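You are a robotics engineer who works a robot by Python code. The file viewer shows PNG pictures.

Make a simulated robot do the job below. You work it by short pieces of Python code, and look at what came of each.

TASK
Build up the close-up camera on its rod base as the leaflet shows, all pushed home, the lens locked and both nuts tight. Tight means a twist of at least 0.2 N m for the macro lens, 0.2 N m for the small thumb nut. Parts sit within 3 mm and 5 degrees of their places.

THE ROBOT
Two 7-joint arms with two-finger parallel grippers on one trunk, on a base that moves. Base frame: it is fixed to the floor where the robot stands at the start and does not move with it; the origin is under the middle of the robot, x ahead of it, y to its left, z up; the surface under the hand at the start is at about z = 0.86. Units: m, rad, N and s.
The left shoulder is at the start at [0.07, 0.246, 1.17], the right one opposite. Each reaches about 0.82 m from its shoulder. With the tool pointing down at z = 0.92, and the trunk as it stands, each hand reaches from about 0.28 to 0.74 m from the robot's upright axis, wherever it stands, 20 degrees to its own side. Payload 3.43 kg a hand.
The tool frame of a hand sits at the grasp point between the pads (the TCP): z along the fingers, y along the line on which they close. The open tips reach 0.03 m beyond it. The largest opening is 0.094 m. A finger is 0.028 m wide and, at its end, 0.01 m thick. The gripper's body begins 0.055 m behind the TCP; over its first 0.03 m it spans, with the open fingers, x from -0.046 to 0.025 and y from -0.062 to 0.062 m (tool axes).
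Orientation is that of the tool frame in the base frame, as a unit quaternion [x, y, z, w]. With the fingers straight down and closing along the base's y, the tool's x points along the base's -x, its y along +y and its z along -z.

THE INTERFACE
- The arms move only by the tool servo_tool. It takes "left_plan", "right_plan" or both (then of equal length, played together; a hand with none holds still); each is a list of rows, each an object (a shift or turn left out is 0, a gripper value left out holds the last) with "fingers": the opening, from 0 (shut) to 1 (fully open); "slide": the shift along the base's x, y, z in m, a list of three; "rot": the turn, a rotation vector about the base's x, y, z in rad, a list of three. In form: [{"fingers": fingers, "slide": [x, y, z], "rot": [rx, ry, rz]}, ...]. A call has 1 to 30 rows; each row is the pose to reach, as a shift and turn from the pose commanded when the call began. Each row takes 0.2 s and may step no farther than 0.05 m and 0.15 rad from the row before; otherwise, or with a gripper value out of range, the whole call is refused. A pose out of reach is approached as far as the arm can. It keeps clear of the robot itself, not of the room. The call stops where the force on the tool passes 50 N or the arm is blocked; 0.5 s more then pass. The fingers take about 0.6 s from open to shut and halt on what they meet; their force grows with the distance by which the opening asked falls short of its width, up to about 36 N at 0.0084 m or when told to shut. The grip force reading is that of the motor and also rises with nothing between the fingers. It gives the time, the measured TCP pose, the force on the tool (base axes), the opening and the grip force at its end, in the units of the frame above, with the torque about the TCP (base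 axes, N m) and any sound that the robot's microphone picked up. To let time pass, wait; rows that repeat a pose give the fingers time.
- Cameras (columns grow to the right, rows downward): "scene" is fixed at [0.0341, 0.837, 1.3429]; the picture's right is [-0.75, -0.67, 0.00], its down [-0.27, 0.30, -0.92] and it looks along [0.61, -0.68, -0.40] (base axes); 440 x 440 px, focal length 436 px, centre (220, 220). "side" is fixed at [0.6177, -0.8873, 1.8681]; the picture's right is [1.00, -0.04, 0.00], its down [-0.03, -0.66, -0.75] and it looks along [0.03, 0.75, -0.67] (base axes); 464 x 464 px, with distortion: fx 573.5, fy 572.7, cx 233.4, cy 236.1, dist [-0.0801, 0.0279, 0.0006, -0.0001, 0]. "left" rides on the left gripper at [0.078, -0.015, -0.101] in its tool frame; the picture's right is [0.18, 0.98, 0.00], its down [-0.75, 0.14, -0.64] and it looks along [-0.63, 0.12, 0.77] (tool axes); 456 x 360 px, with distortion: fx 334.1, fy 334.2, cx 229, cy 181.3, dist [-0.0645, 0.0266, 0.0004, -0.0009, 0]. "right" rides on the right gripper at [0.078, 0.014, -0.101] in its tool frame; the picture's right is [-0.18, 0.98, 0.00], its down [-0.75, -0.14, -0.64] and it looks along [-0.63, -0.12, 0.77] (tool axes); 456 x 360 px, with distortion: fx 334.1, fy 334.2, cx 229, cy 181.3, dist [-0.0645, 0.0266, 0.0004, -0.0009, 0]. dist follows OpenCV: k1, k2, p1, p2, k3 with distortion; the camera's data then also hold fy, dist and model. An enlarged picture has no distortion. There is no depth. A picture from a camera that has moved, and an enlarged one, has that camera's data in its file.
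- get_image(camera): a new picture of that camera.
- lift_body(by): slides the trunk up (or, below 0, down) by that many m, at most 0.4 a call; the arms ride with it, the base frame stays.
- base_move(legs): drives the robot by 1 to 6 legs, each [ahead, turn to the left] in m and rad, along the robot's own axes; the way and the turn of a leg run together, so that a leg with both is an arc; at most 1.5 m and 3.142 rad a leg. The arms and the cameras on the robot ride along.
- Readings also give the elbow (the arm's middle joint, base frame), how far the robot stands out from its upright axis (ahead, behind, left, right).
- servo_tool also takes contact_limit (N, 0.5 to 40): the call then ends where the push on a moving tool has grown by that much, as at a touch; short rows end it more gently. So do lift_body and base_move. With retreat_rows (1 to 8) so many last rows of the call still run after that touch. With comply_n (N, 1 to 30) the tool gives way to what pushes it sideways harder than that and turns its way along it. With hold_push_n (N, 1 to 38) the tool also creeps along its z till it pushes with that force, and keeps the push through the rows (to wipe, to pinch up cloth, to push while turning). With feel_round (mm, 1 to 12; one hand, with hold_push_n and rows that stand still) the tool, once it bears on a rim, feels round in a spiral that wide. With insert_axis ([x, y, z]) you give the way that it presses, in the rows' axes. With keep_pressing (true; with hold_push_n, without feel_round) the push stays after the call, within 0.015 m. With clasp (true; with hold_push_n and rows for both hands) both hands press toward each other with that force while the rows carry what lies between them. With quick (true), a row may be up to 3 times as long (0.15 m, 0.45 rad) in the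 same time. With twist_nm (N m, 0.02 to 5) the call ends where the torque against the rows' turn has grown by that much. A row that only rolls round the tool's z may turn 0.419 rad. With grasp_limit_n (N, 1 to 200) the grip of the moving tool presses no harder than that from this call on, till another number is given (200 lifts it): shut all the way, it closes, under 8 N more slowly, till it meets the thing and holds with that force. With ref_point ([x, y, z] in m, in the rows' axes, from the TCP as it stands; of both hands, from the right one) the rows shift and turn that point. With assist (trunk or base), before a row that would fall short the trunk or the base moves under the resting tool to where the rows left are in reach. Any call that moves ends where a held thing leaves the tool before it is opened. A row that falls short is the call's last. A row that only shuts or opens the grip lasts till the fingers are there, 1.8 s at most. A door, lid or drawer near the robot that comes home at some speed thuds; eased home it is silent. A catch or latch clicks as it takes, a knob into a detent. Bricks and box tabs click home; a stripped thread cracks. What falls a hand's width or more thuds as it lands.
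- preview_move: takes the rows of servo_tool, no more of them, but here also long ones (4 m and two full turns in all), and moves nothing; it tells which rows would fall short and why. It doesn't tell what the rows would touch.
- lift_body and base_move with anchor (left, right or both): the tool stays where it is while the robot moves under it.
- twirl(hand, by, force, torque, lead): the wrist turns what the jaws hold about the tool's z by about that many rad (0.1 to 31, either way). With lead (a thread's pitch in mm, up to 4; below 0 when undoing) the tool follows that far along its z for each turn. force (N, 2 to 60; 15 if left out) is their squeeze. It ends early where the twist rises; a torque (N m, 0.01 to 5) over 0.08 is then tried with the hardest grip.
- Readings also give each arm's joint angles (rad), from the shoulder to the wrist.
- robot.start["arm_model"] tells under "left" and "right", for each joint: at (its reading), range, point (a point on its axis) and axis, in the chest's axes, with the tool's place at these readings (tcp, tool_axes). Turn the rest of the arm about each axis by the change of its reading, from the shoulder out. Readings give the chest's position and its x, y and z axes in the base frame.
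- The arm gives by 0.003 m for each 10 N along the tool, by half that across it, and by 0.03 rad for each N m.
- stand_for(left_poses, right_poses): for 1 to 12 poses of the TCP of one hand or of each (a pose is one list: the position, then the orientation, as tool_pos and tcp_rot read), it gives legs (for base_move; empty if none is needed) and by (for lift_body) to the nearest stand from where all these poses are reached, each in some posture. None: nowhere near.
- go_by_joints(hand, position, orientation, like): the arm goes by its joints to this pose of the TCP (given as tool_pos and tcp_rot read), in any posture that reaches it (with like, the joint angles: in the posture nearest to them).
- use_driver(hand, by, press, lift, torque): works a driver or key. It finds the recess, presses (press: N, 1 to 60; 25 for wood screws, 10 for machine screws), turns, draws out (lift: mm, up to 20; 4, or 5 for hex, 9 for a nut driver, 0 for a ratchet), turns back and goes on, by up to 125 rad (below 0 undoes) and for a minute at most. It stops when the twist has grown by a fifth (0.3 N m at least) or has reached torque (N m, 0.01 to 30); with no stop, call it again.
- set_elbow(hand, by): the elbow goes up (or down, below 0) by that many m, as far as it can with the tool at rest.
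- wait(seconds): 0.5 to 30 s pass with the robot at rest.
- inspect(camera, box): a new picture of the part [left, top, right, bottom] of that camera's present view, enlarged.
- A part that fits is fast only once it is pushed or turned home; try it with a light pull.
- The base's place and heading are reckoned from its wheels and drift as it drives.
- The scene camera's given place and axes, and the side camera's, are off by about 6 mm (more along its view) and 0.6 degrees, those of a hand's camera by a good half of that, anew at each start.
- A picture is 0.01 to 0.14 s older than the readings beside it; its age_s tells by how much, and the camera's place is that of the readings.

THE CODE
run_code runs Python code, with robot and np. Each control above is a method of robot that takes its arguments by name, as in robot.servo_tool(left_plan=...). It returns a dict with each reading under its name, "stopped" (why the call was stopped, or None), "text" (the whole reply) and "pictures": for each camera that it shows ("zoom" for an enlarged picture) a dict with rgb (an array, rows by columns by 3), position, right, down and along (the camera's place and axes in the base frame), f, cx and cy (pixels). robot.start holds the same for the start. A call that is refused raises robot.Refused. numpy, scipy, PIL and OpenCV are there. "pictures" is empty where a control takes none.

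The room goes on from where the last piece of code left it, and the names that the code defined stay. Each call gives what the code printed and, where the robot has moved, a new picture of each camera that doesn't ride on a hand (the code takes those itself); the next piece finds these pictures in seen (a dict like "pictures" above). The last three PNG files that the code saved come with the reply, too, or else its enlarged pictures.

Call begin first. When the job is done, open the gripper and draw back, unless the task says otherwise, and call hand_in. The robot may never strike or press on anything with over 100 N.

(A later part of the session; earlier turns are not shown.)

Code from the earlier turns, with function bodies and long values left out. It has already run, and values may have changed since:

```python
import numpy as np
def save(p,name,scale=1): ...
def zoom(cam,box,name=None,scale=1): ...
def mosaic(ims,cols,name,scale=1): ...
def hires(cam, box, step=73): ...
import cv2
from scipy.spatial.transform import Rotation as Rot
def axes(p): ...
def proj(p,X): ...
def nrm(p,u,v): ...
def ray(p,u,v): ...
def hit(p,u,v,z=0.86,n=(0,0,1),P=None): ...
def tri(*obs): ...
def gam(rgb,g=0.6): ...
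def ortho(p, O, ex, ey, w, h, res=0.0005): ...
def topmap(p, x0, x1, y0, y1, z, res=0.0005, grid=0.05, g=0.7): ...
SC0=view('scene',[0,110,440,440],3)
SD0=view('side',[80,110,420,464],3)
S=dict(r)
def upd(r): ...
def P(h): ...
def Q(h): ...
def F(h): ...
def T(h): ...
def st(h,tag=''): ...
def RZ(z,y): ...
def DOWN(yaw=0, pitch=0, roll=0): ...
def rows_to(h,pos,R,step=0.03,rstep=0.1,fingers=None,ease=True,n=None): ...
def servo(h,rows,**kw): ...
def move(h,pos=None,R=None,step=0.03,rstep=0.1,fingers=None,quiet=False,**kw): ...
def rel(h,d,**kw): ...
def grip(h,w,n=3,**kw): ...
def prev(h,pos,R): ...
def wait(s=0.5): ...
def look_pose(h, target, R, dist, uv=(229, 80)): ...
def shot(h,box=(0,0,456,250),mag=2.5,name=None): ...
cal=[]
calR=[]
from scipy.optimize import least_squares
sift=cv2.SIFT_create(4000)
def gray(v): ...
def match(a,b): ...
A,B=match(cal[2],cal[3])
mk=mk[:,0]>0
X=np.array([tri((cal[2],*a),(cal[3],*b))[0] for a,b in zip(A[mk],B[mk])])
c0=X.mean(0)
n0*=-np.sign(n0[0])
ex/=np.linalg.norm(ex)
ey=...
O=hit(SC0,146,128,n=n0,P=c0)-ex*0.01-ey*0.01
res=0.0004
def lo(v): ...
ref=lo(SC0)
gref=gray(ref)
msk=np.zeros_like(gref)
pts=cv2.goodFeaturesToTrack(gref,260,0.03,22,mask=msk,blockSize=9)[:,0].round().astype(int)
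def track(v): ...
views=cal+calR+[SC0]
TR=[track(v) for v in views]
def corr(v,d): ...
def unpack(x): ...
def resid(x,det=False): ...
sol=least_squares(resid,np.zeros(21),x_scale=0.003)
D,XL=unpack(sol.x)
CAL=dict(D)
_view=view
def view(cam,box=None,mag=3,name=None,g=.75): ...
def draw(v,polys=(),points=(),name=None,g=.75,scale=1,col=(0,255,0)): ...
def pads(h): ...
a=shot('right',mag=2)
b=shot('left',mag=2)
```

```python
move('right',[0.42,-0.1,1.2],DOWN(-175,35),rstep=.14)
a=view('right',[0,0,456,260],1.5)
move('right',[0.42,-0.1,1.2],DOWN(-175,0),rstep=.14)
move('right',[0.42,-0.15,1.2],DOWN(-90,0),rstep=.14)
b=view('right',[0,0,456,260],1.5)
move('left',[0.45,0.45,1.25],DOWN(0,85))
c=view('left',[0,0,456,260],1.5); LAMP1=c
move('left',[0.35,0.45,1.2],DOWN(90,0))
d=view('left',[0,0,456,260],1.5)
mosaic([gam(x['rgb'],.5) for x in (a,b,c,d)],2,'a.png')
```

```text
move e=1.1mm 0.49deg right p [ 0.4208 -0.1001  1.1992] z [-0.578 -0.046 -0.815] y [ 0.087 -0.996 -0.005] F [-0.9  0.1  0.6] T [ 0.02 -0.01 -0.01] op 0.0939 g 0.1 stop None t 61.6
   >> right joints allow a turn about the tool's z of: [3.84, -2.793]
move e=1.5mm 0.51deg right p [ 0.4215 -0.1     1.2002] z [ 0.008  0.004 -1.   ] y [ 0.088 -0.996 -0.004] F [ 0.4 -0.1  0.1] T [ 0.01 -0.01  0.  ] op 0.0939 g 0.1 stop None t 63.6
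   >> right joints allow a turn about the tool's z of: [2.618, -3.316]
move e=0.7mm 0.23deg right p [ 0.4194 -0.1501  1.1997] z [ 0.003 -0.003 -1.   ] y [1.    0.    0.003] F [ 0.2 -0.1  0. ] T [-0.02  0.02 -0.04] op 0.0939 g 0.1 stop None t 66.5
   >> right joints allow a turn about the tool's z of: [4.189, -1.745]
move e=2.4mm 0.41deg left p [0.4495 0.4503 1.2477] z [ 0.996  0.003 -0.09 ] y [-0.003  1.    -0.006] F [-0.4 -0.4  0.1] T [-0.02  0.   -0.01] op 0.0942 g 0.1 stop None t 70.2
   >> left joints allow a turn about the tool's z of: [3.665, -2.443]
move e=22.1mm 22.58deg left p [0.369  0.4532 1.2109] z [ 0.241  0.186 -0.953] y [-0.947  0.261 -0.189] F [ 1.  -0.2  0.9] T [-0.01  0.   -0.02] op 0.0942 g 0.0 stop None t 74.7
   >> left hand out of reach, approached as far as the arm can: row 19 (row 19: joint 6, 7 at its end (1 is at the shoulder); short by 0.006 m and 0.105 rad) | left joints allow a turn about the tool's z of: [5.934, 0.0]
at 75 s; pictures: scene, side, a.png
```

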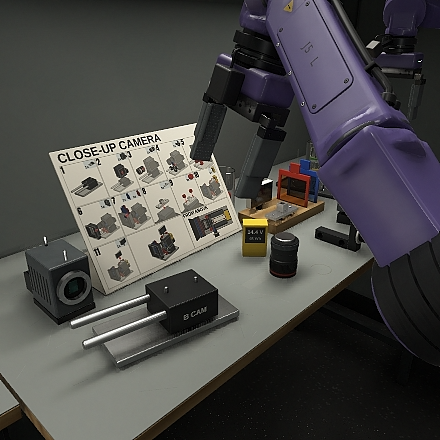

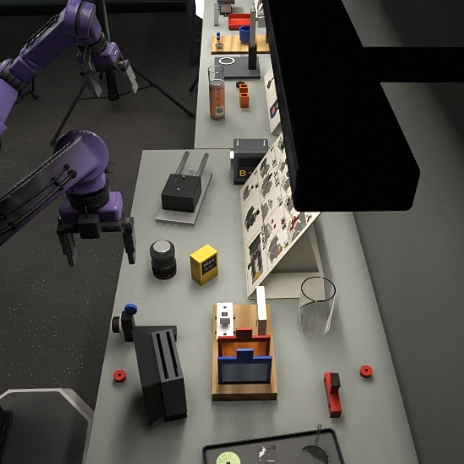

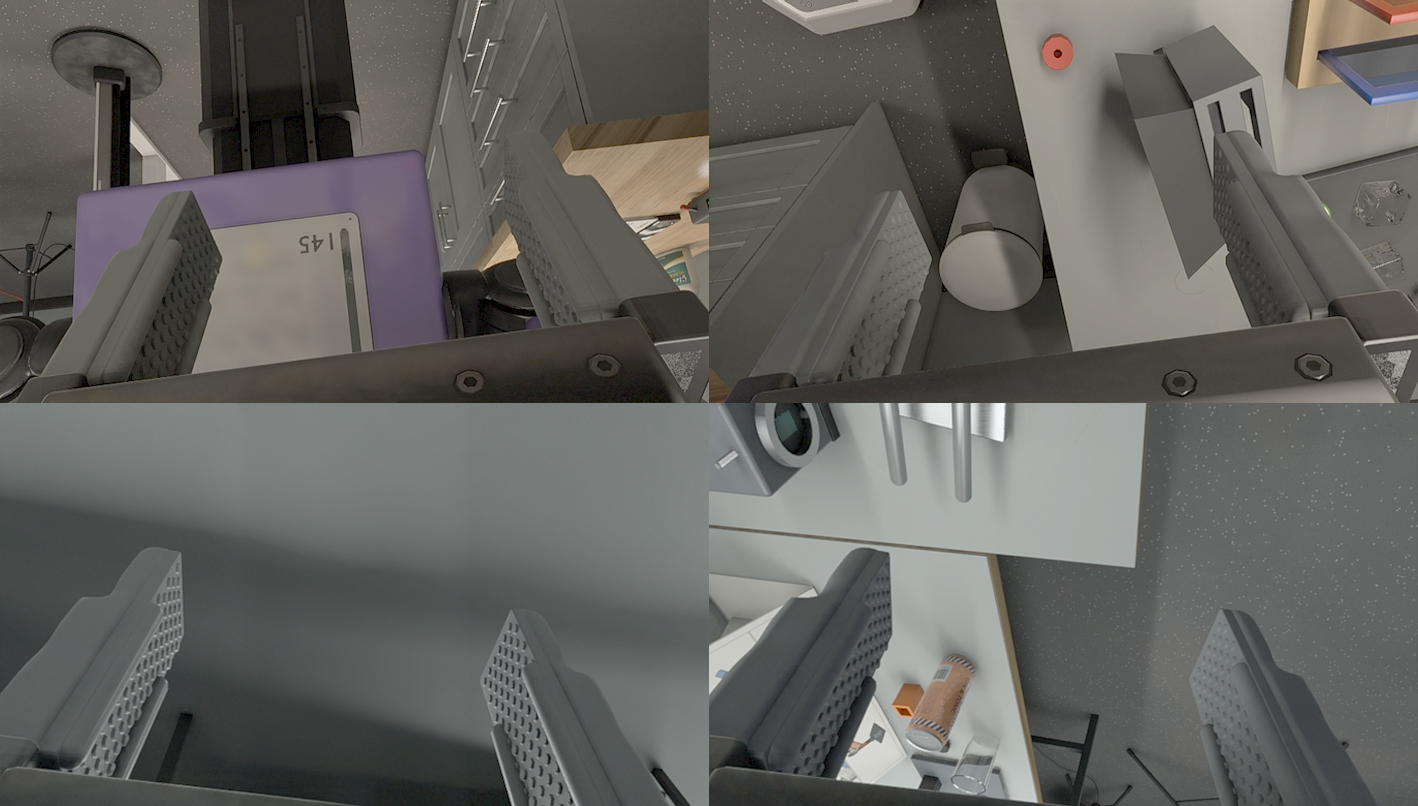

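```python
AM=robot.start['arm_model']
def chest(base=None,z=None):
    if base is None: 
        return np.array(S['chest position']),np.array(S['chest axes']).T
    return np.array([base[0],base[1],z]),Rot.from_euler('z',base[2]).as_matrix()
def _rm(a,t):
    K=np.array([[0,-a[2],a[1]],[a[2],0,-a[0]],[-a[1],a[0],0]]); return np.eye(3)+np.sin(t)*K+(1-np.cos(t))*K@K
def fk(h,q,ch=None):
    m=AM[h]; c,Rc=ch or chest(); R=Rc.copy(); t=c.copy(); pts=[];axs=[]
    for i in range(7):
        a=np.array(m['axis'][i]); a=a/np.linalg.norm(a); p=np.array(m['point'][i]); pts.append(R@p+t); axs.append(R@a)
        Ri=_rm(a,q[i]-m['at'][i]); t=t+R@(p-Ri@p); R=R@Ri
    return R@np.array(m['tcp'])+t, R@np.array(m['tool_axes']).T, np.array(pts),np.array(axs)
def ik(h,pos,R,q0,ch=None,it=60):
    q=np.array(q0,float); lo_,hi_=np.array(AM[h]['range']).T; Rm=R.as_matrix()
    for k in range(it):
        p,Rr,pts,axs=fk(h,q,ch); e=np.r_[pos-p,0.3*Rot.from_matrix(Rm@Rr.T).as_rotvec()]
        if np.linalg.norm(e)<2e-4: return q,True
        J=np.r_[np.cross(axs,p-pts).T,0.3*axs.T]
        dq=J.T@np.linalg.solve(J@J.T+1e-4*np.eye(6),e); dq*=min(1,0.4/np.abs(dq).max())
        q=np.clip(q+dq,lo_+.03,hi_-.03)
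    return q,False
def iks(h,pos,R,ch=None,n=40,seed=0):
    rng=np.random.default_rng(seed); lo_,hi_=np.array(AM[h]['range']).T; out=[]
    for k in range(n):
        q0=rng.uniform(lo_,hi_); q0[:4]=[rng.uniform(1.2,2.8),rng.uniform(.2,1.2),rng.uniform(0,1.6),rng.uniform(1,2)]
        q,ok=ik(h,np.array(pos,float),R,q0,ch)
        if ok: out.append((min((q-lo_).min(),(hi_-q).min()),q,fk(h,q,ch)[2][3]))
    return sorted(out,key=lambda t:-t[0])
def J(h): return np.array(S[h+'_joint angles'])
for h in ('left','right'): print(fk(h,J(h))[0],P(h),fk(h,J(h))[2][3],S[h+'_elbow'],J(h))
move('left',[0.42,0.45,1.2],DOWN(45,10))
print(J('left'))
for m,q,e in iks('left',[0.33,0.5,1.2],DOWN(110,45))[:5]: print(m,q,e)
print(prev('left',[0.33,0.5,1.2],DOWN(110,45))['text'])
```

```text
[0.3689 0.4527 1.2111] [0.369  0.4532 1.2109] [0.0848 0.5371 1.1878] [0.0878, 0.5365, 1.1882] [ 2.197  1.602  1.655  2.054 -0.23  -2.876  3.03 ]
[ 0.4178 -0.1492  1.1991] [ 0.4186 -0.1497  1.2001] [ 0.2191 -0.4175  1.3551] [0.2196, -0.4189, 1.357] [ 2.506  0.724  1.133  1.868  1.618  1.976 -1.216]
move e=1.8mm 0.18deg left p [0.4207 0.4486 1.2008] z [ 0.126  0.123 -0.984] y [-0.707  0.707 -0.002] F [0.1 0.2 0.2] T [-0.02 -0.04 -0.04] op 0.0942 g 0.0 stop None t 76.7
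   >> left joints allow a turn about the tool's z of: [5.411, -0.698]
[ 2.121  1.424  1.602  1.824 -0.291 -2.78   2.382]
0.02999999999999997 [ 1.1438 -0.3714 -2.5209  2.0818 -2.5449  2.0796  2.7077] [0.3308 0.158  1.0812]
left hand would fall short: row 3, 4, 5, 6, 7, 8, 9 (row 3: joint 1, 6 at its end (1 is at the shoulder); short by 0.004 m and 0.035 rad; the last pose is in reach with the trunk moved by -0.05 m; with assist the robot looks for a place from which the rows are in reach)
left hand would fall short: row 3, 4, 5, 6, 7, 8, 9 (row 3: joint 1, 6 at its end (1 is at the shoulder); short by 0.004 m and 0.035 rad; the last pose is in reach with the trunk moved by -0.05 m; with assist the robot looks for a place from which the rows are in reach)
at 77 s; pictures: scene, side
```

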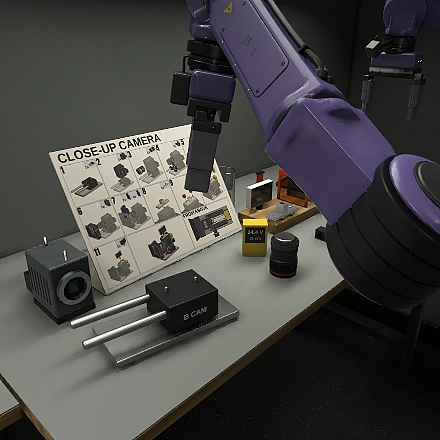

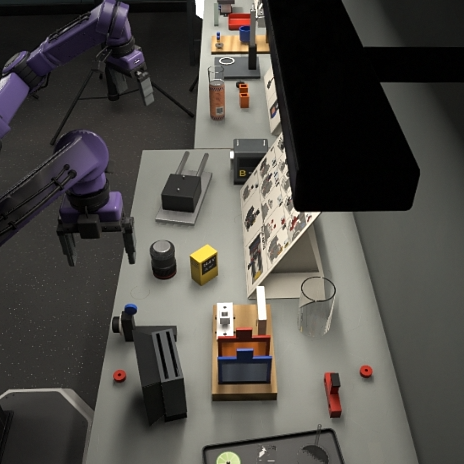

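```python
def goto_look(h,target,R,dist,uv=(229,80),zmin=1.05,**kw):
    p=look_pose(h,np.array(target,float),R,dist,uv)
    assert p[2]>=zmin,p
    r=move(h,p,R,quiet=True,**kw); wait(0.5); return r
move('left',[0.45,0.42,1.12],DOWN(-12,0))
RG=[]
goto_look('left',[0.54,0.44,0.92],DOWN(-12,0),0.30); RG.append(shot('left',(40,0,440,200),3.5,'a.png'))
goto_look('left',[0.54,0.44,0.92],DOWN(-100,0),0.32); RG.append(shot('left',(40,0,440,200),3.5,'b.png'))
print(J('left'))
```

```text
move e=1.1mm 0.18deg left p [0.4496 0.4201 1.119 ] z [ 0.  0. -1.] y [0.205 0.979 0.   ] F [ 0.  -0.2 -0.1] T [ 0.03 -0.05 -0.02] op 0.0942 g 0.1 stop None t 79.7
   >> left joints allow a turn about the tool's z of: [4.538, -1.92]
[ 1.543  1.105  1.99   1.25  -0.714 -2.525 -0.63 ]
at 86 s; pictures: scene, side, a.png, b.png
```

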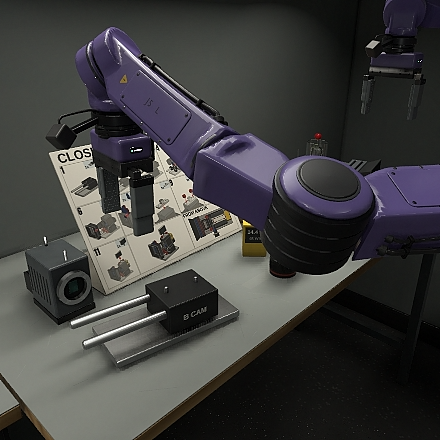

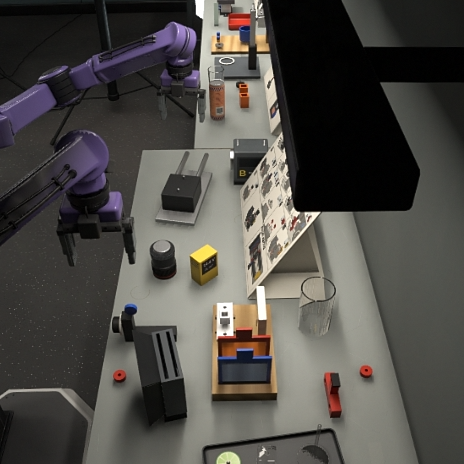

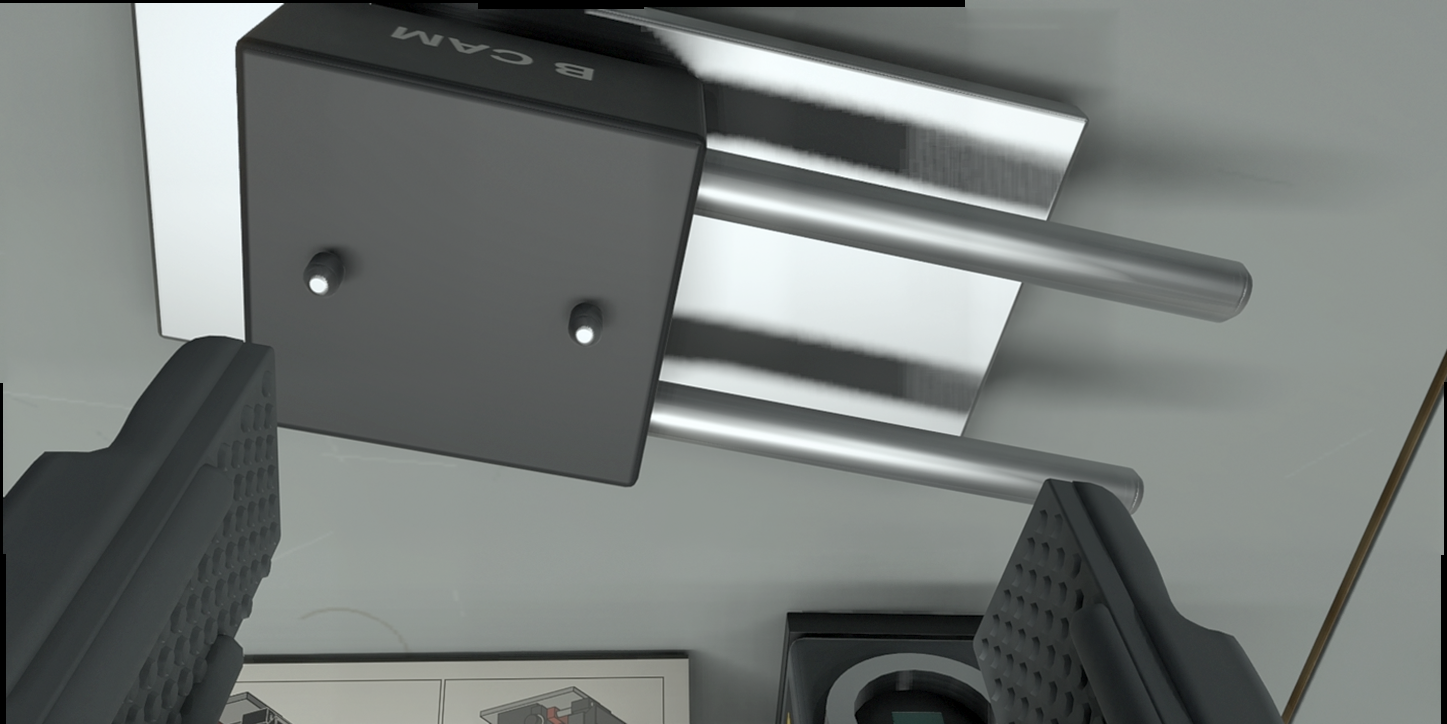

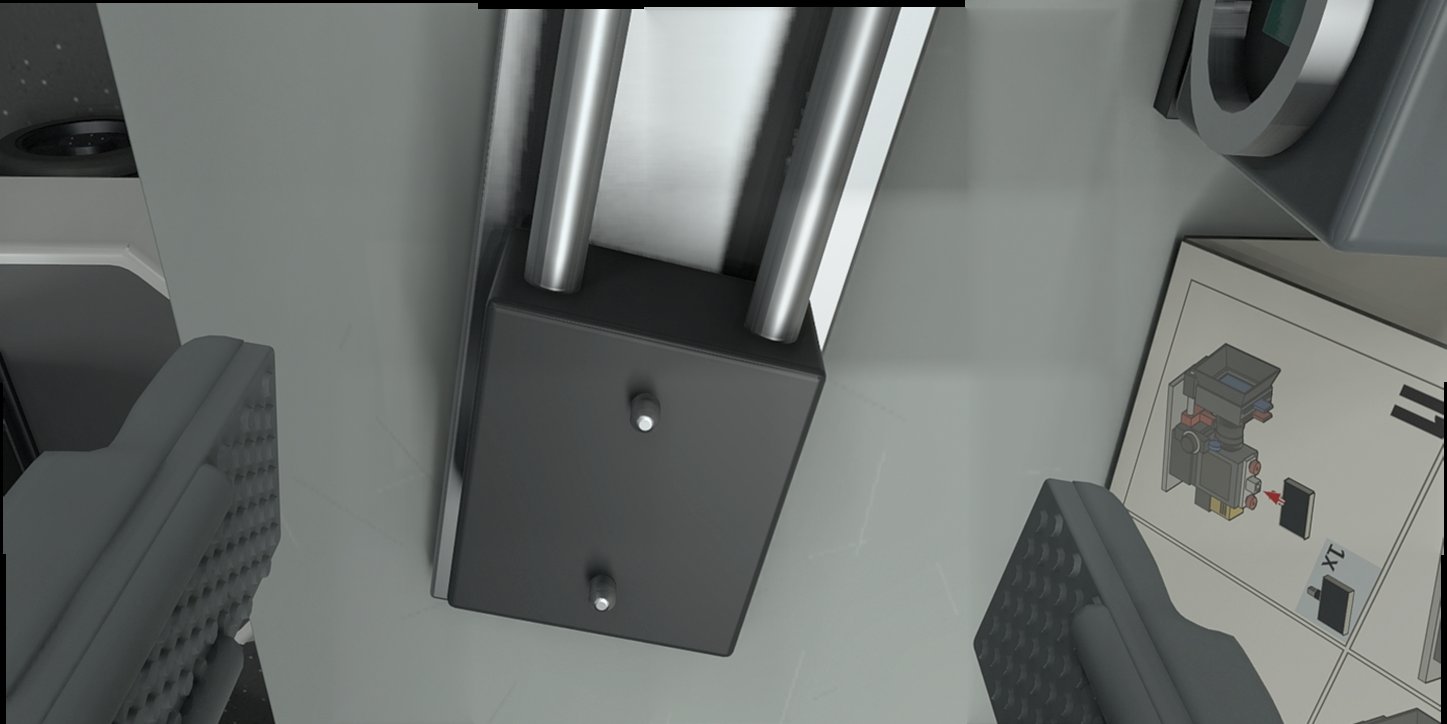

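```python
SC=corr(SC0,CAL['scene'])
a,b=RG
for n,pa,pb in [('rearpin',(318,284),(601,603)),('frontpin',(584,335),(645,422)),('rear near',(238,46),(448,604)),('front near',(705,146),(490,303)),('front far',(634,486),(824,377))]:
    X,e=tri((a,*pa),(b,*pb)); print(n,X,e,proj(SC,X),proj(SD0,X))
print('rod near end',tri((a,1243,291),(SC,252,704)),'far',tri((a,1135,490),(SC,213,645)))
print('plate',tri((a,1087,121),(SC,355,762)), tri((a,160,335),(SD0,351,343)))
print('leaflet corner',tri((a,688,655),(b,1183,241)))
print('cam body base corner',tri((a,788,613),(SC,286,592)))
print('studs',tri((SC,195,421),(SD0,481,93)),tri((SC,135,381),(SD0,559,93)))
```

```text
rearpin [0.52   0.3639 0.9362] [np.float64(0.03), np.float64(0.03)] [592.9543 510.8399] [299.0466 236.1408]
frontpin [0.5342 0.4222 0.9361] [np.float64(0.25), np.float64(0.25)] [504.1424 543.459 ] [316.3248 198.0263]
rear near [0.4734 0.3565 0.9266] [np.float64(0.37), np.float64(0.37)] [659.7969 547.8941] [247.6517 251.0222]
front near [0.4962 0.4511 0.9279] [np.float64(0.2), np.float64(0.2)] [512.8444 604.4709] [277.0173 188.296 ]
front far [0.5807 0.4306 0.9274] [np.float64(0.19), np.float64(0.19)] [441.3528 533.0853] [366.9001 199.1272]
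rod near end (array([0.5404, 0.5834, 0.9179]), [np.float64(2.74), np.float64(2.74)]) far (array([0.598 , 0.5702, 0.9162]), [np.float64(3.25), np.float64(3.25)])
plate (array([0.5096, 0.5503, 0.8775]), [np.float64(1.24), np.float64(1.24)]) (array([0.5624, 0.2933, 0.8673]), [np.float64(1.86), np.float64(1.86)])
leaflet corner (array([0.6931, 0.4425, 0.8628]), [np.float64(0.83), np.float64(0.83)])
cam body base corner (array([0.6758, 0.4802, 0.8654]), [np.float64(2.94), np.float64(2.94)])
studs (array([0.6933, 0.5112, 0.993 ]), [np.float64(3.86), np.float64(3.86)]) (array([0.7671, 0.5083, 0.9934]), [np.float64(4.31), np.float64(4.31)])
at 86 s; pictures: none, as the robot has not moved
```

```python
def rawv(v): 
    w=dict(v.get('raw',v)); return w
MP=[[(a,318,284),(b,601,603),(SC0,586,501),(SD0,303,241)],
    [(a,584,335),(b,645,422),(SC0,499,532),(SD0,319,203)],
    [(a,238,46),(b,448,604),(SC0,655,540),(SD0,251,259)],
    [(a,705,146),(b,490,303),(SC0,508,595),(SD0,280,196)],
    [(a,634,486),(b,824,377),(SC0,436,523),(SD0,371,204)],
    [(a,1087,121),(SC0,355,762)],
    [(a,160,335),(SD0,351,343)],
    [(a,688,655),(b,1183,241),(SC0,318,553),(SD0,488,245)],
    [(SC0,195,421),(SD0,481,93)],[(SC0,135,381),(SD0,559,93)],
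    [(SC0,718,602),(SD0,234,332)],[(SC0,727,360),(SD0,511,570)],
    [(SC0,1135,361),(SD0,123,802)],[(SC0,821,348),(SD0,407,591)],[(SC0,973,275),(SD0,403,858)],[(SC0,885,161),(SD0,501,663)],[(SC0,916,150),(SD0,503,726)],
    [(SC0,816,314),(SD0,442,598)],[(SC0,871,292),(SD0,442,679)]]
def resid2(x,det=False):
    D,X=unpack(x[:21]); D['side']=x[21:27]; rs=[]
    for v,(ks,uv) in zip(views[:-1],TR[:-1]):
        rs.append((proj(corr(v,D[v['cam']]),X[ks])-uv)*0.3)
    rm=[]
    for obs in MP:
        ob=[(corr(rawv(v),D[v['cam']]),u,w) for v,u,w in obs]; Xp,_=tri(*ob)
        rm.append(np.array([proj(v,Xp)-[u,w] for v,u,w in ob]))
    if det: return rs,rm
    return np.r_[np.concatenate(rs).ravel(),np.concatenate(rm).ravel(),x[:18]/np.tile([.004]*3+[.007]*3,3),x[21:27]/np.array([.006]*3+[.01]*3)]
sol2=least_squares(resid2,np.r_[sol.x,np.zeros(6)],x_scale=0.003,loss='soft_l1')
D,XL=unpack(sol2.x[:21]); D['side']=sol2.x[21:27]; print(D,sol2.x[18:21])
rs,rm=resid2(sol2.x,True)
for r_ in rs: print((r_.mean(0)/.3).round(1),(r_.std(0)/.3).round(1),end=';')
print()
for r_ in rm: print(r_.round(1).tolist())
```

```text
{'left': array([ 0.002 , -0.0045, -0.0015,  0.0016,  0.0048,  0.0057]), 'right': array([ 0.0029,  0.0037, -0.0105,  0.0032, -0.0016,  0.0084]), 'scene': array([-0.0021, -0.0061, -0.0044, -0.0026, -0.0038,  0.0005]), 'side': array([ 0.0023,  0.0011, -0.0067,  0.0045, -0.003 ,  0.0006])} [ 0.0036 -0.0003 -0.0043]
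[-0.9  0. ] [0.6 0.4];[ 1.6 -2. ] [0.6 0.4];[-0.9  0.8] [0.4 0.3];[-0.6  0.9] [0.7 0.9];[2.1 0.4] [0.8 0.3];[ 0.3 -1.3] [0.3 0.5];[0.9 0.4] [0.4 0.7];[-2.2 -1.2] [0.5 0.3];[-0.3 -0.7] [0.3 0.3];[-1.2 -0.7] [0.4 0.5];[-0.7  1.7] [0.6 0.7];[ 1.1 -1.6] [0.3 0.4];[1.4 0.5] [0.5 0.5];[1.7 1.4] [0.6 0.5];[-0.8 -0.1] [0.4 0.3];[-0.8 -0.1] [0.5 0.3];
[[2.5, 3.9], [-0.6, 1.2], [1.2, 1.1], [0.1, -0.2]]
[[1.4, 2.4], [-1.4, 2.8], [0.4, 1.5], [0.4, -0.3]]
[[0.3, -0.8], [0.5, 1.0], [0.6, 0.8], [0.5, -0.4]]
[[-0.7, 0.8], [0.6, 0.4], [0.6, 1.0], [0.1, -0.5]]
[[0.4, 4.2], [-0.1, 1.0], [0.3, 1.3], [-0.5, 0.0]]
[[-1.2, -2.0], [-1.1, -0.4]]
[[1.9, 4.0], [-1.2, 0.5]]
[[2.4, 4.8], [-1.4, -0.1], [1.2, 0.7], [-0.4, 0.6]]
[[0.4, 0.4], [0.2, -0.3]]
[[1.2, 1.1], [0.5, -0.9]]
[[0.4, 0.2], [0.3, -0.2]]
[[-0.9, -0.5], [-0.9, 0.7]]
[[0.2, 0.0], [0.3, -0.1]]
[[3.0, 1.4], [3.1, -2.0]]
[[-0.0, -0.0], [-0.0, 0.0]]
[[0.0, 0.0], [0.1, -0.0]]
[[-0.3, -0.1], [-0.4, 0.3]]
[[1.6, 0.8], [1.7, -1.2]]
[[-0.4, -0.2], [-0.4, 0.3]]
at 86 s; pictures: none, as the robot has not moved
```

```python
CAL=dict(D)
FG={'left':[],'right':[]}
for h in ('left','right'):
    for w in (0.094,0.05,0.0):
        grip(h,w,4); wait(0.5); v=shot(h,(60,70,400,270),3); v['w']=S[h+'_opening']; v['pads']=pads(h); FG[h].append(v)
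    grip(h,0.094,4)
mosaic([draw(v,v['pads'],g=.4) for v in FG['left'][1:]]+[draw(v,v['pads'],g=.4) for v in FG['right'][1:]],2,'a.png',0.85)
```

```text
grip left p [0.5381 0.4861 1.1125] z [-0.003  0.003 -1.   ] y [ 0.984 -0.176 -0.003] F [ 0.2   0.05 -0.36] T [-0.01  0.03 -0.02] op 0.0942 g 0.0 stop None t 86.9
   >> left joints allow a turn about the tool's z of: [2.618, -3.84]
grip left p [0.5383 0.4862 1.1122] z [-0.003  0.003 -1.   ] y [ 0.984 -0.176 -0.003] F [-0.24  0.25  0.03] T [ 0.02 -0.01 -0.02] op 0.05 g 0.0 stop None t 88.6
   >> left joints allow a turn about the tool's z of: [2.618, -3.84]
grip left p [0.5383 0.4862 1.1121] z [-0.003  0.003 -1.   ] y [ 0.984 -0.176 -0.003] F [ 0.03  0.12 -0.01] T [-0.02  0.   -0.01] op 0.0001 g 25.8 stop None t 90.3
   >> left joints allow a turn about the tool's z of: [2.618, -3.84]
grip left p [0.5379 0.4864 1.1124] z [-0.003  0.003 -1.   ] y [ 0.984 -0.178 -0.003] F [-0.13  0.18  0.16] T [ 0.   -0.02  0.03] op 0.0935 g 0.1 stop None t 92.4
   >> left joints allow a turn about the tool's z of: [2.618, -3.84]
grip right p [ 0.4187 -0.1496  1.2005] z [ 0.003 -0.003 -1.   ] y [1.    0.    0.003] F [-0.17  0.09  0.1 ] T [-0.02  0.01 -0.02] op 0.0939 g 0.1 stop None t 93.3
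   >> right joints allow a turn about the tool's z of: [4.189, -1.745]
grip right p [ 0.4189 -0.1494  1.2003] z [ 0.003 -0.003 -1.   ] y [1.    0.    0.003] F [-0.37  0.16  0.09] T [0.   0.   0.01] op 0.0501 g 0.0 stop None t 95.2
   >> right joints allow a turn about the tool's z of: [4.189, -1.745]
grip right p [ 0.4186 -0.1496  1.2   ] z [ 0.003 -0.003 -1.   ] y [1.    0.    0.003] F [ 0.27  0.25 -0.03] T [ 0.02  0.01 -0.01] op 0.0002 g 26.3 stop None t 97.1
   >> right joints allow a turn about the tool's z of: [4.189, -1.745]
grip right p [ 0.4185 -0.1497  1.2004] z [ 0.003 -0.003 -1.   ] y [1.    0.    0.003] F [ 0.   -0.22 -0.05] T [-0.02 -0.01  0.02] op 0.0937 g 0.0 stop None t 99.2
   >> right joints allow a turn about the tool's z of: [4.189, -1.745]
at 99 s; pictures: scene, side, a.png
```

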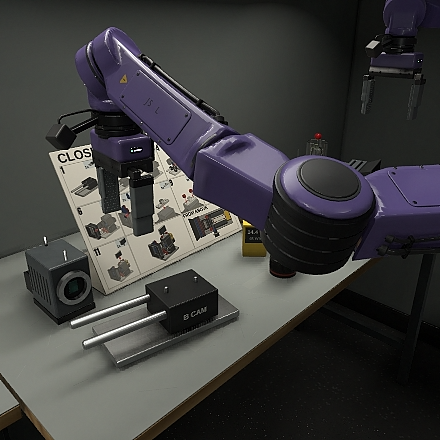

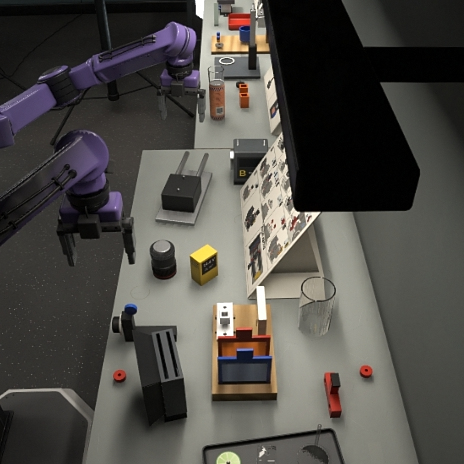

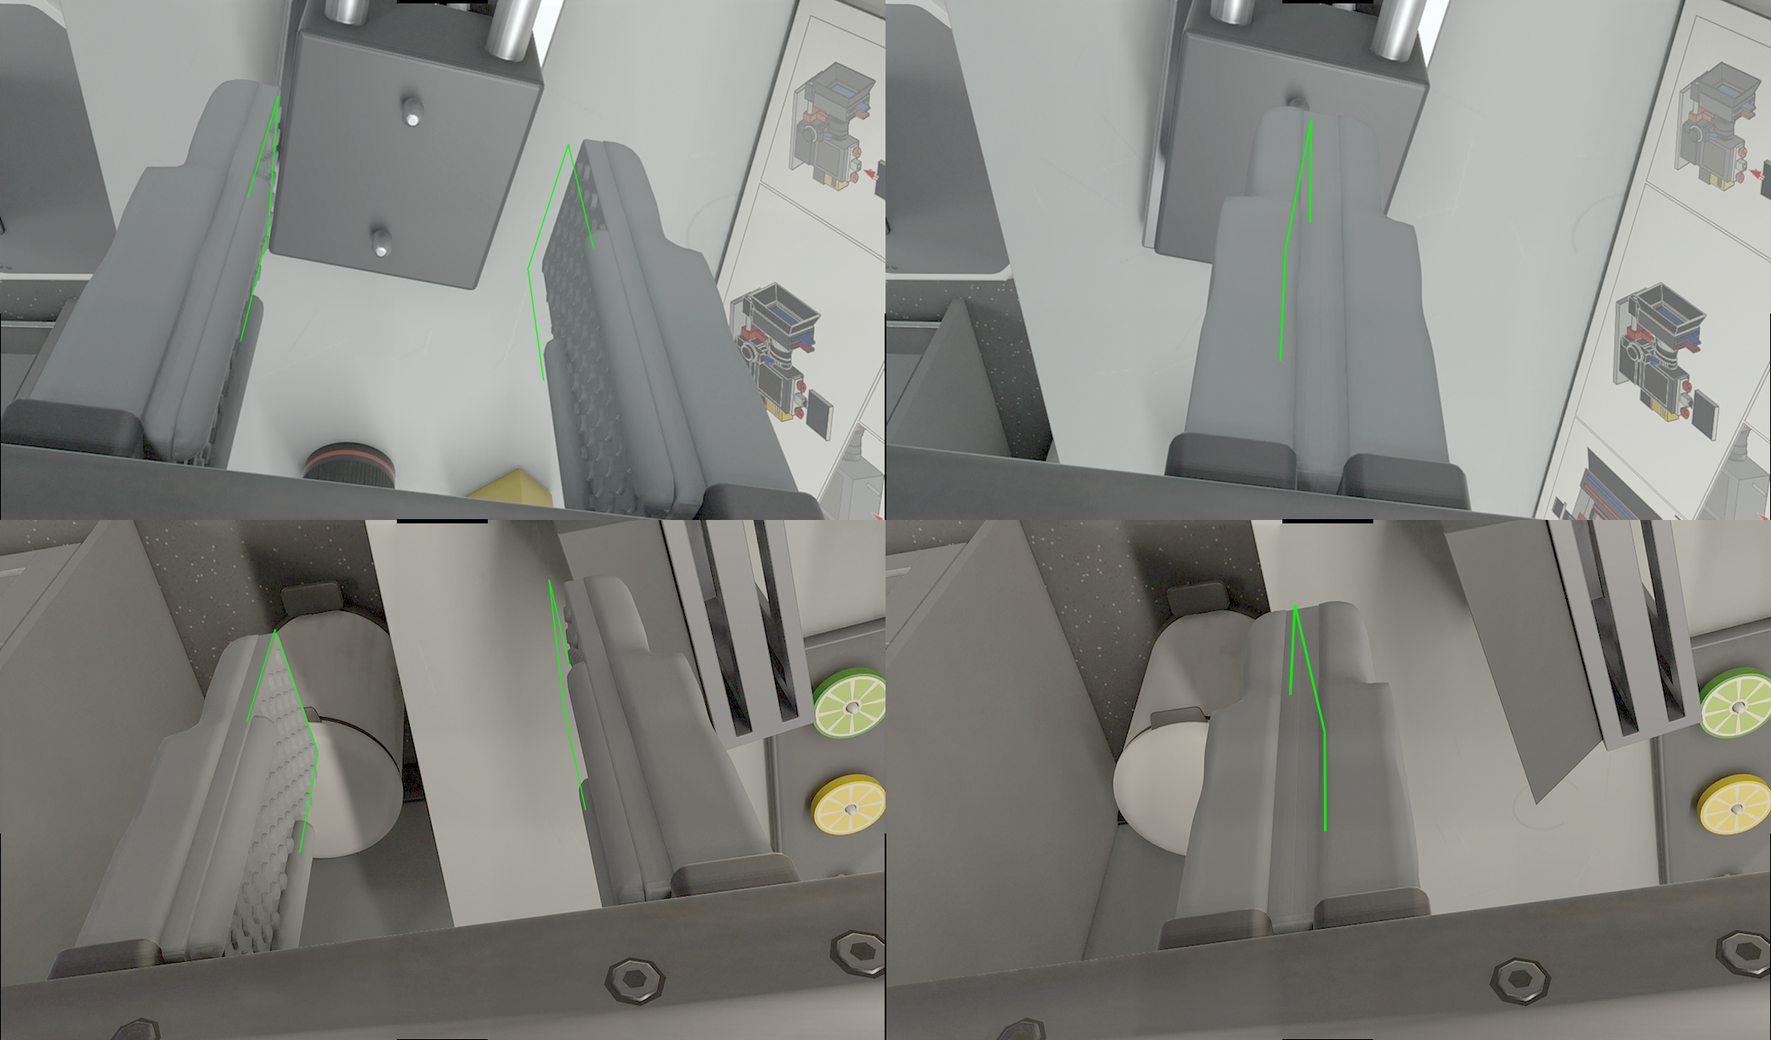

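```python
def crop(v,c,hw=50,sc=3,g=.5,polys=(),points=(),stretch=False):
    # c: pixel or 3D point; tile with labelled pixel grid
    if len(c)==3: c=proj(v,np.array(c,float))
    x0,y0=int(c[0])-hw,int(c[1])-hw
    src=cv2.copyMakeBorder(v['rgb'],600,600,600,600,cv2.BORDER_CONSTANT)[y0+600:y0+600+2*hw,x0+600:x0+600+2*hw]
    im=gam(src,g)
    if stretch:
        lo_,hi_=np.percentile(im,[0.5,99.5]); im=np.clip((im-lo_)/(hi_-lo_)*255,0,255).astype(np.uint8)
    im=cv2.resize(im,None,fx=sc,fy=sc,interpolation=cv2.INTER_CUBIC)
    for pl in polys:
        uv=(proj(v,np.array(pl))-[x0,y0])*sc-.5; cv2.polylines(im,[np.round(uv*16).astype(np.int32)],False,(0,255,0),1,cv2.LINE_AA,4)
    for X in points:
        u=(proj(v,np.array(X))-[x0,y0])*sc-.5; cv2.drawMarker(im,tuple(int(round(t)) for t in u),(255,0,255),cv2.MARKER_CROSS,9,1)
    return im,(x0,y0)
tiles=[];org=[]
for h in ('left','right'):
    for v in FG[h][:2]:
        for k in (0,1):
            im,o=crop(v,v['pads'][k][2],50,3,stretch=True); tiles.append(im); org.append(o)
    v=FG[h][2]; im,o=crop(v,v['pads'][0][2],50,3,stretch=True); tiles.append(im); org.append(o)
mosaic(tiles,5,'a.png'); print(org)
```

```text
[(116, 36), (760, 142), (277, 63), (618, 119), (450, 91), (133, 98), (733, -12), (273, 79), (596, 20), (431, 50)]
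at 99 s; pictures: a.png
```

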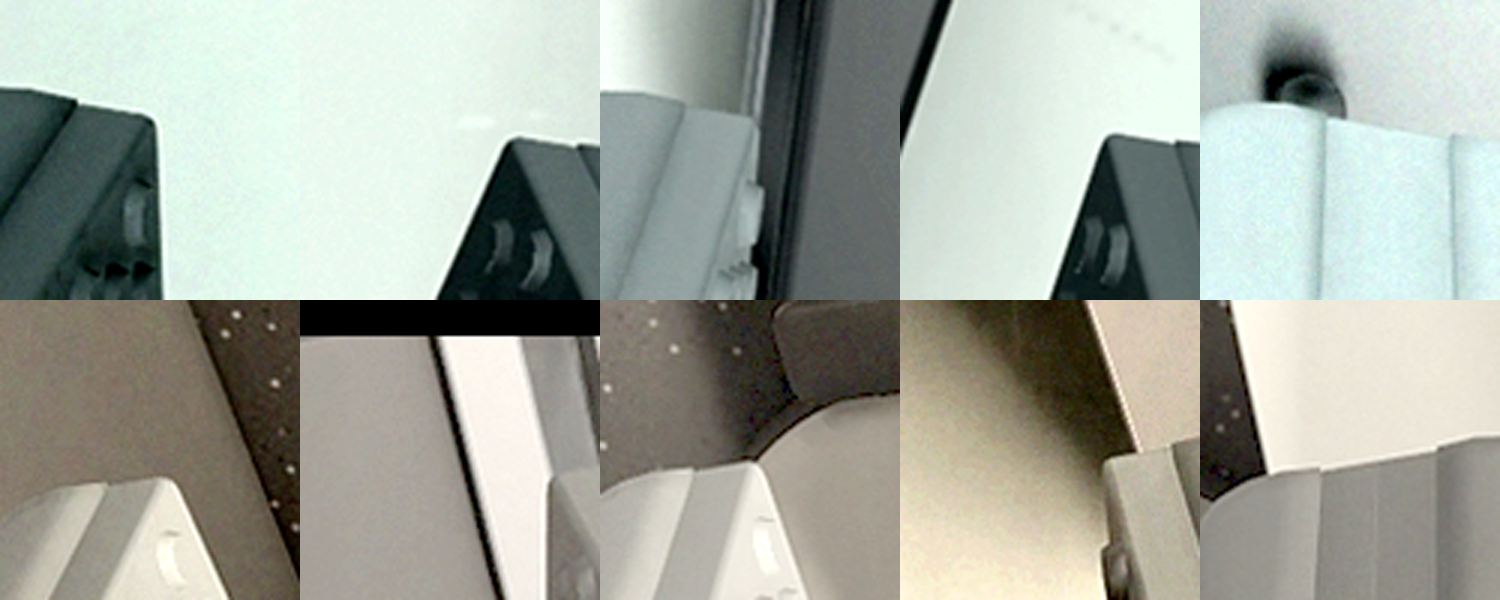

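```python
FP=[('left',0,-1,'A',167,75),('left',0,-1,'B',141.7,70.3),('left',0,1,'A',830.3,188.3),('left',0,1,'B',853,191),
('left',1,-1,'A',329,102.3),('left',1,-1,'B',305,98),('left',1,1,'A',687.3,164),('left',1,1,'B',710.3,166.7),('left',2,-1,'B',492,130.7),('left',2,1,'B',533.7,136.7),
('right',0,-1,'A',188.3,157.3),('right',0,-1,'B',168.7,160),('right',0,1,'A',816,47),('right',1,-1,'A',325,132.7),('right',1,-1,'B',304.3,135.7),('right',1,1,'A',664,72.7),('right',1,1,'B',686.7,69.7),('right',2,-1,'B',471,106.7),('right',2,1,'B',510,100.3)]
# nominal camera in the tool frame, averaged over all views (beats the rounding of the quaternion)
NOM={}
for h,vs in (('left',cal+RG+FG['left']),('right',calR+FG['right'])):
    pp=np.array([v['tq'].inv().apply(rawv(v)['position']-v['tp']) for v in vs]); rr=Rot.from_matrix([ (v['tq'].inv().as_matrix()@axes(rawv(v)).T) for v in vs])
    NOM[h]=(pp.mean(0),rr.mean().as_matrix()); print(h,pp.mean(0),pp.std(0),np.degrees((rr*rr.mean().inv()).magnitude()).max())
def toolcam(v):
    w=dict(rawv(v)); p,R=NOM[v['cam']]; w['position']=p; w['right'],w['down'],w['along']=R.T; return w
HV=cal+calR+RG
def resid3(x,det=False):
    D,X=unpack(x[:21]); D['side']=x[21:27]; fa=x[27:31]; nz=x[31:].reshape(-1,6); rs=[]
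    C={id(v):corr(corr(rawv(v),D[v['cam']]),nz[i]) for i,v in enumerate(HV)}
    C[id(SC0)]=corr(SC0,D['scene']); C[id(SD0)]=corr(SD0,D['side'])
    for v,(ks,uv) in zip(views[:-1],TR[:-1]): rs.append((proj(C[id(v)],X[ks[::3]])-uv[::3])/0.5)
    rm=[]
    for obs in MP:
        ob=[(C[id(v)],u,w) for v,u,w in obs]; Xp,_=tri(*ob); rm.append(np.array([proj(v,Xp)-[u,w] for v,u,w in ob])/1.2)
    rf=[]
    for h,i,s,k,u,w in FP:
        v=FG[h][i]; y=s*(v['w']/2+(fa[1] if k=='A' else fa[3]))
        rf.append((proj(corr(toolcam(v),D[h]),[fa[0],y,fa[2]])-[u,w])/1.2)
    if det: return rs,rm,rf
    return np.r_[np.concatenate(rs).ravel(),np.concatenate(rm).ravel(),np.ravel(rf),x[:18]/np.tile([.004]*3+[.007]*3,3),x[21:27]/np.array([.006]*3+[.01]*3),
       (fa-[.0137,0,.0297,.0035])/[.0006,.001,.0006,.002],(nz/np.array([.0004]*3+[.0012]*3)).ravel()]
sol3=least_squares(resid3,np.r_[sol2.x,[.0137,0,.0297,.0035],np.zeros(6*len(HV))],x_scale=0.002,loss='soft_l1',f_scale=2,max_nfev=25)
D,XL=unpack(sol3.x[:21]); D['side']=sol3.x[21:27]; print(D,sol3.x[18:21],sol3.x[27:31])
rs,rm,rf=resid3(sol3.x,True)
print([r_.std().round(2) for r_ in rs]); print(np.concatenate(rm).std(), np.round(rf,1).tolist()); print(sol3.x[31:].reshape(-1,6).std(0))
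```

```text
left [ 0.0778 -0.014  -0.1014] [0.001  0.0011 0.0009] 0.2153073968427622
right [ 0.0769  0.0147 -0.1012] [0.0006 0.0008 0.0007] 0.24099109859059498
{'left': array([ 0.0023, -0.0042,  0.0016,  0.0053,  0.0038,  0.0008]), 'right': array([ 0.0003,  0.0002, -0.0071, -0.0029,  0.0037,  0.003 ]), 'scene': array([-0.0019, -0.0049,  0.0013, -0.0015, -0.0049, -0.0046]), 'side': array([ 0.0075, -0.0044,  0.0061,  0.0021, -0.0071,  0.0017])} [ 0.0052  0.0004 -0.0066] [0.0146 0.0002 0.0288 0.0033]
[np.float64(0.37), np.float64(0.38), np.float64(0.35), np.float64(0.29), np.float64(0.34), np.float64(0.32), np.float64(0.29), np.float64(0.46), np.float64(0.35), np.float64(0.29), np.float64(0.3), np.float64(0.32), np.float64(0.42), np.float64(0.38), np.float64(0.37), np.float64(0.37)]
0.9211425187871949 [[-1.9, -0.6], [-0.3, 0.0], [2.1, -0.1], [-0.4, 0.5], [1.5, 0.3], [2.7, 0.7], [-0.7, -0.6], [-2.8, 0.0], [-2.5, -0.9], [1.8, 0.7], [-0.4, -0.5], [0.3, -0.0], [0.5, -0.5], [0.5, -0.1], [1.6, 0.2], [-1.5, 0.7], [-2.8, 0.1], [-2.4, 0.7], [2.6, -0.5]]
[0.0004 0.0004 0.0005 0.0008 0.001  0.0009]
at 99 s; pictures: none, as the robot has not moved
```

```python
CAL=dict(D)
for h,vs in (('left',cal+RG+FG['left']),('right',calR+FG['right'])):
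    for v in vs:
        p,R=NOM[h]; Rt=axes(rawv(v)).T@R.T; pt=rawv(v)['position']-Rt@p
        print(h,((pt-v['tp'])*1e3).round(1),np.degrees((Rot.from_matrix(Rt)*v['tq'].inv()).as_rotvec()).round(2))
for i in range(3):
    r=robot.get_image(camera='left'); print(r['pictures']['left']['position'],r['pictures']['left']['along'],r['text'])
    wait(0.5); print(P('left'),S['left_tcp_rot'],J('left'))
```

```text
left [ 0.3 -0.   1. ] [-0.05  0.07 -0.07]
left [ 1.5 -1.   0.2] [-0.04 -0.04 -0.01]
left [-0.1  0.1  0.8] [-0.05  0.08  0.19]
left [ 0.  -0.9 -1.6] [ 0.01 -0.05 -0.03]
left [ 2.  -1.3  0.8] [-0.01  0.06  0.02]
left [-0.9 -0.5  1.2] [ 0.08 -0.14 -0.04]
left [ 0.8 -2.5  0.3] [ 0.02  0.08 -0.11]
left [0.5 0.5 1.9] [-0.08 -0.13 -0.04]
left [-0.4  0.3 -1. ] [-0.   -0.06 -0.06]
left [ 1.4  0.8 -0.3] [-0.04  0.08 -0.  ]
left [ 1.4  0.7 -0.2] [ 0.03 -0.02  0.02]
left [ 1.4  0.8 -0.3] [ 0.03 -0.01  0.01]
left [ 1.5  0.7 -0.2] [ 0.03 -0.01  0.09]
right [ 1.  -0.4  0.1] [ 0.1  -0.13  0.09]
right [-0.5  0.8  1.4] [ 0.01  0.03 -0.01]
right [-1.  -0.2 -0.2] [-0.06 -0.    0.06]
right [ 1.1 -0.8  0.3] [ 0.11 -0.12 -0.18]
right [ 0.  -0.1  0.5] [ 0.03 -0.01 -0.22]
right [-0.4 -1.1 -0.8] [-0.05  0.03  0.02]
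right [-0.7  1.1  0.5] [ 0.03  0.03 -0.08]
right [0.4 0.6 0.3] [ 0.11  0.07 -0.03]
right [1.1 0.6 0.5] [ 0.05 -0.06  0.13]
right [-0.3  0.8 -1.2] [0.09 0.02 0.13]
right [-0.3  0.7 -1.2] [0.08 0.04 0.14]
[0.5394 0.5659 1.214 ] [ 0.0034 -0.6389 -0.7693] taken
[0.5379 0.4864 1.1125] [0.767, 0.641, 0.0, -0.002] [ 1.545  1.105  1.988  1.25  -0.714 -2.524 -0.632]
[0.5395 0.5659 1.2139] [ 0.0034 -0.6389 -0.7693] taken
[0.5379 0.4865 1.1125] [0.767, 0.641, 0.0, -0.002] [ 1.545  1.105  1.988  1.25  -0.714 -2.524 -0.632]
[0.5395 0.5659 1.2139] [ 0.0034 -0.6389 -0.7693] taken
[0.5379 0.4865 1.1125] [0.767, 0.641, 0.0, -0.002] [ 1.545  1.105  1.988  1.25  -0.714 -2.524 -0.632]
at 101 s; pictures: scene, side
```

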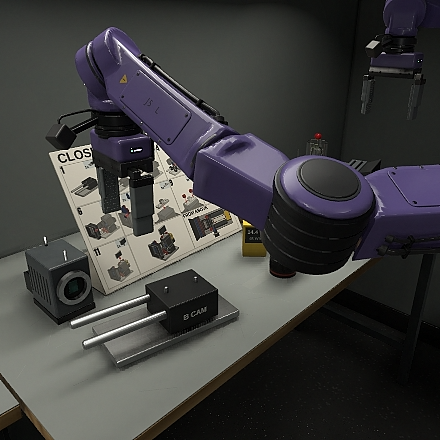

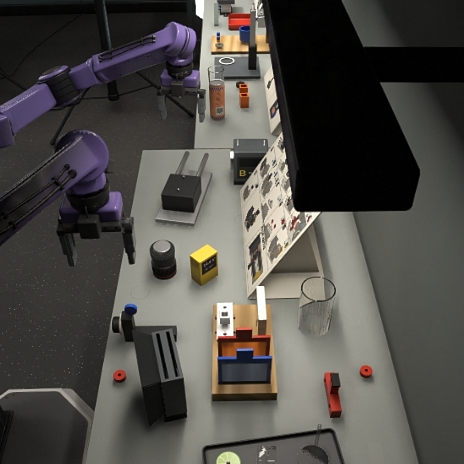

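```python
def campose(h):
    v=robot.get_image(camera=h)['pictures'][h]; p,R=NOM[h]; Rt=axes(v).T@R.T
    return v['position']-Rt@p, Rot.from_matrix(Rt)
def stz(h='left'):
    z=zoom(h,[170,60,284,150]); return z
z0=stz(); g0=np.float32(gray(z0)); cp0,cq0=campose('left'); p0=P('left'); cmd=np.zeros(3); fk0=fk('left',J('left'))[0]
Xr=np.array([0.527,0.393,0.93])
for d in ([.001,0,0],[.001,0,0],[.003,0,0],[-.001,0,0],[-.001,0,0],[-.003,0,0],[.03,0.03,0.02],[-.03,-.03,-.02],[-.03,-.03,-.02],[.03,.03,.02]):
    servo('left',[{'slide':d}]); cmd+=d
    z=stz(); cp,cq=campose('left')
    if np.linalg.norm(cmd)<.01:
        sh,_=cv2.phaseCorrelate(g0,np.float32(gray(z)),cv2.createHanningWindow(g0.shape[::-1],cv2.CV_32F)); tr=-np.array(sh)/z['f']*((Xr-z['position'])@z['along'])
        print('cmd',cmd*1e3,'tool',((P('left')-p0)*1e3).round(1),'cam',((cp-cp0)*1e3).round(1),'fk',((fk('left',J('left'))[0]-fk0)*1e3).round(1),'| img true',(tr*1e3).round(2),'exp',(axes(z)@cmd*1e3)[:2].round(2),S['time_s'])
```

```text
cmd [1. 0. 0.] tool [ 3.5 -0.5  0.6] cam [ 0.7 -0.6 -0.2] fk [ 0.4  0.5 -0.9] | img true [0.7  0.39] exp [1.   0.01] 101.3
cmd [2. 0. 0.] tool [3.  0.  0.3] cam [ 0.4 -0.3 -0.3] fk [ 1.8  0.2 -0.7] | img true [ 1.7  -0.47] exp [2.   0.01] 101.8
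cmd [5. 0. 0.] tool [ 7.1 -0.1 -0.6] cam [ 3.  -1.1 -1.3] fk [ 5.1 -0.1 -1.3] | img true [ 5.22 -0.21] exp [5.   0.04] 102.3
cmd [4. 0. 0.] tool [ 5.5  0.3 -0.2] cam [ 2.  -0.9  0.3] fk [ 3.6  0.8 -0.6] | img true [ 4.16 -0.31] exp [4.   0.03] 102.9
cmd [3. 0. 0.] tool [ 4.7 -0.9  0.1] cam [1.9 0.2 1.2] fk [ 2.8  0.6 -0.9] | img true [3.49 0.07] exp [3.   0.02] 103.3
cmd [0. 0. 0.] tool [ 0.2 -0.5 -0.7] cam [-0.7 -1.4  0.3] fk [-0.4  0.1 -0.7] | img true [-0.13  0.03] exp [0. 0.] 104.1
cmd [0. 0. 0.] tool [0.5 0.1 0.2] cam [-2.2 -0.4  0.2] fk [-1.7  0.8 -1.7] | img true [-0.64 -0.8 ] exp [0. 0.] 105.7
cmd [0. 0. 0.] tool [0.  0.8 0.8] cam [-2.1 -1.   1.8] fk [-2.5 -0.1 -0.8] | img true [-1.16  1.11] exp [0. 0.] 107.3
at 107 s; pictures: scene, side, 460_zoom.png, 463_zoom.png, 466_zoom.png
```

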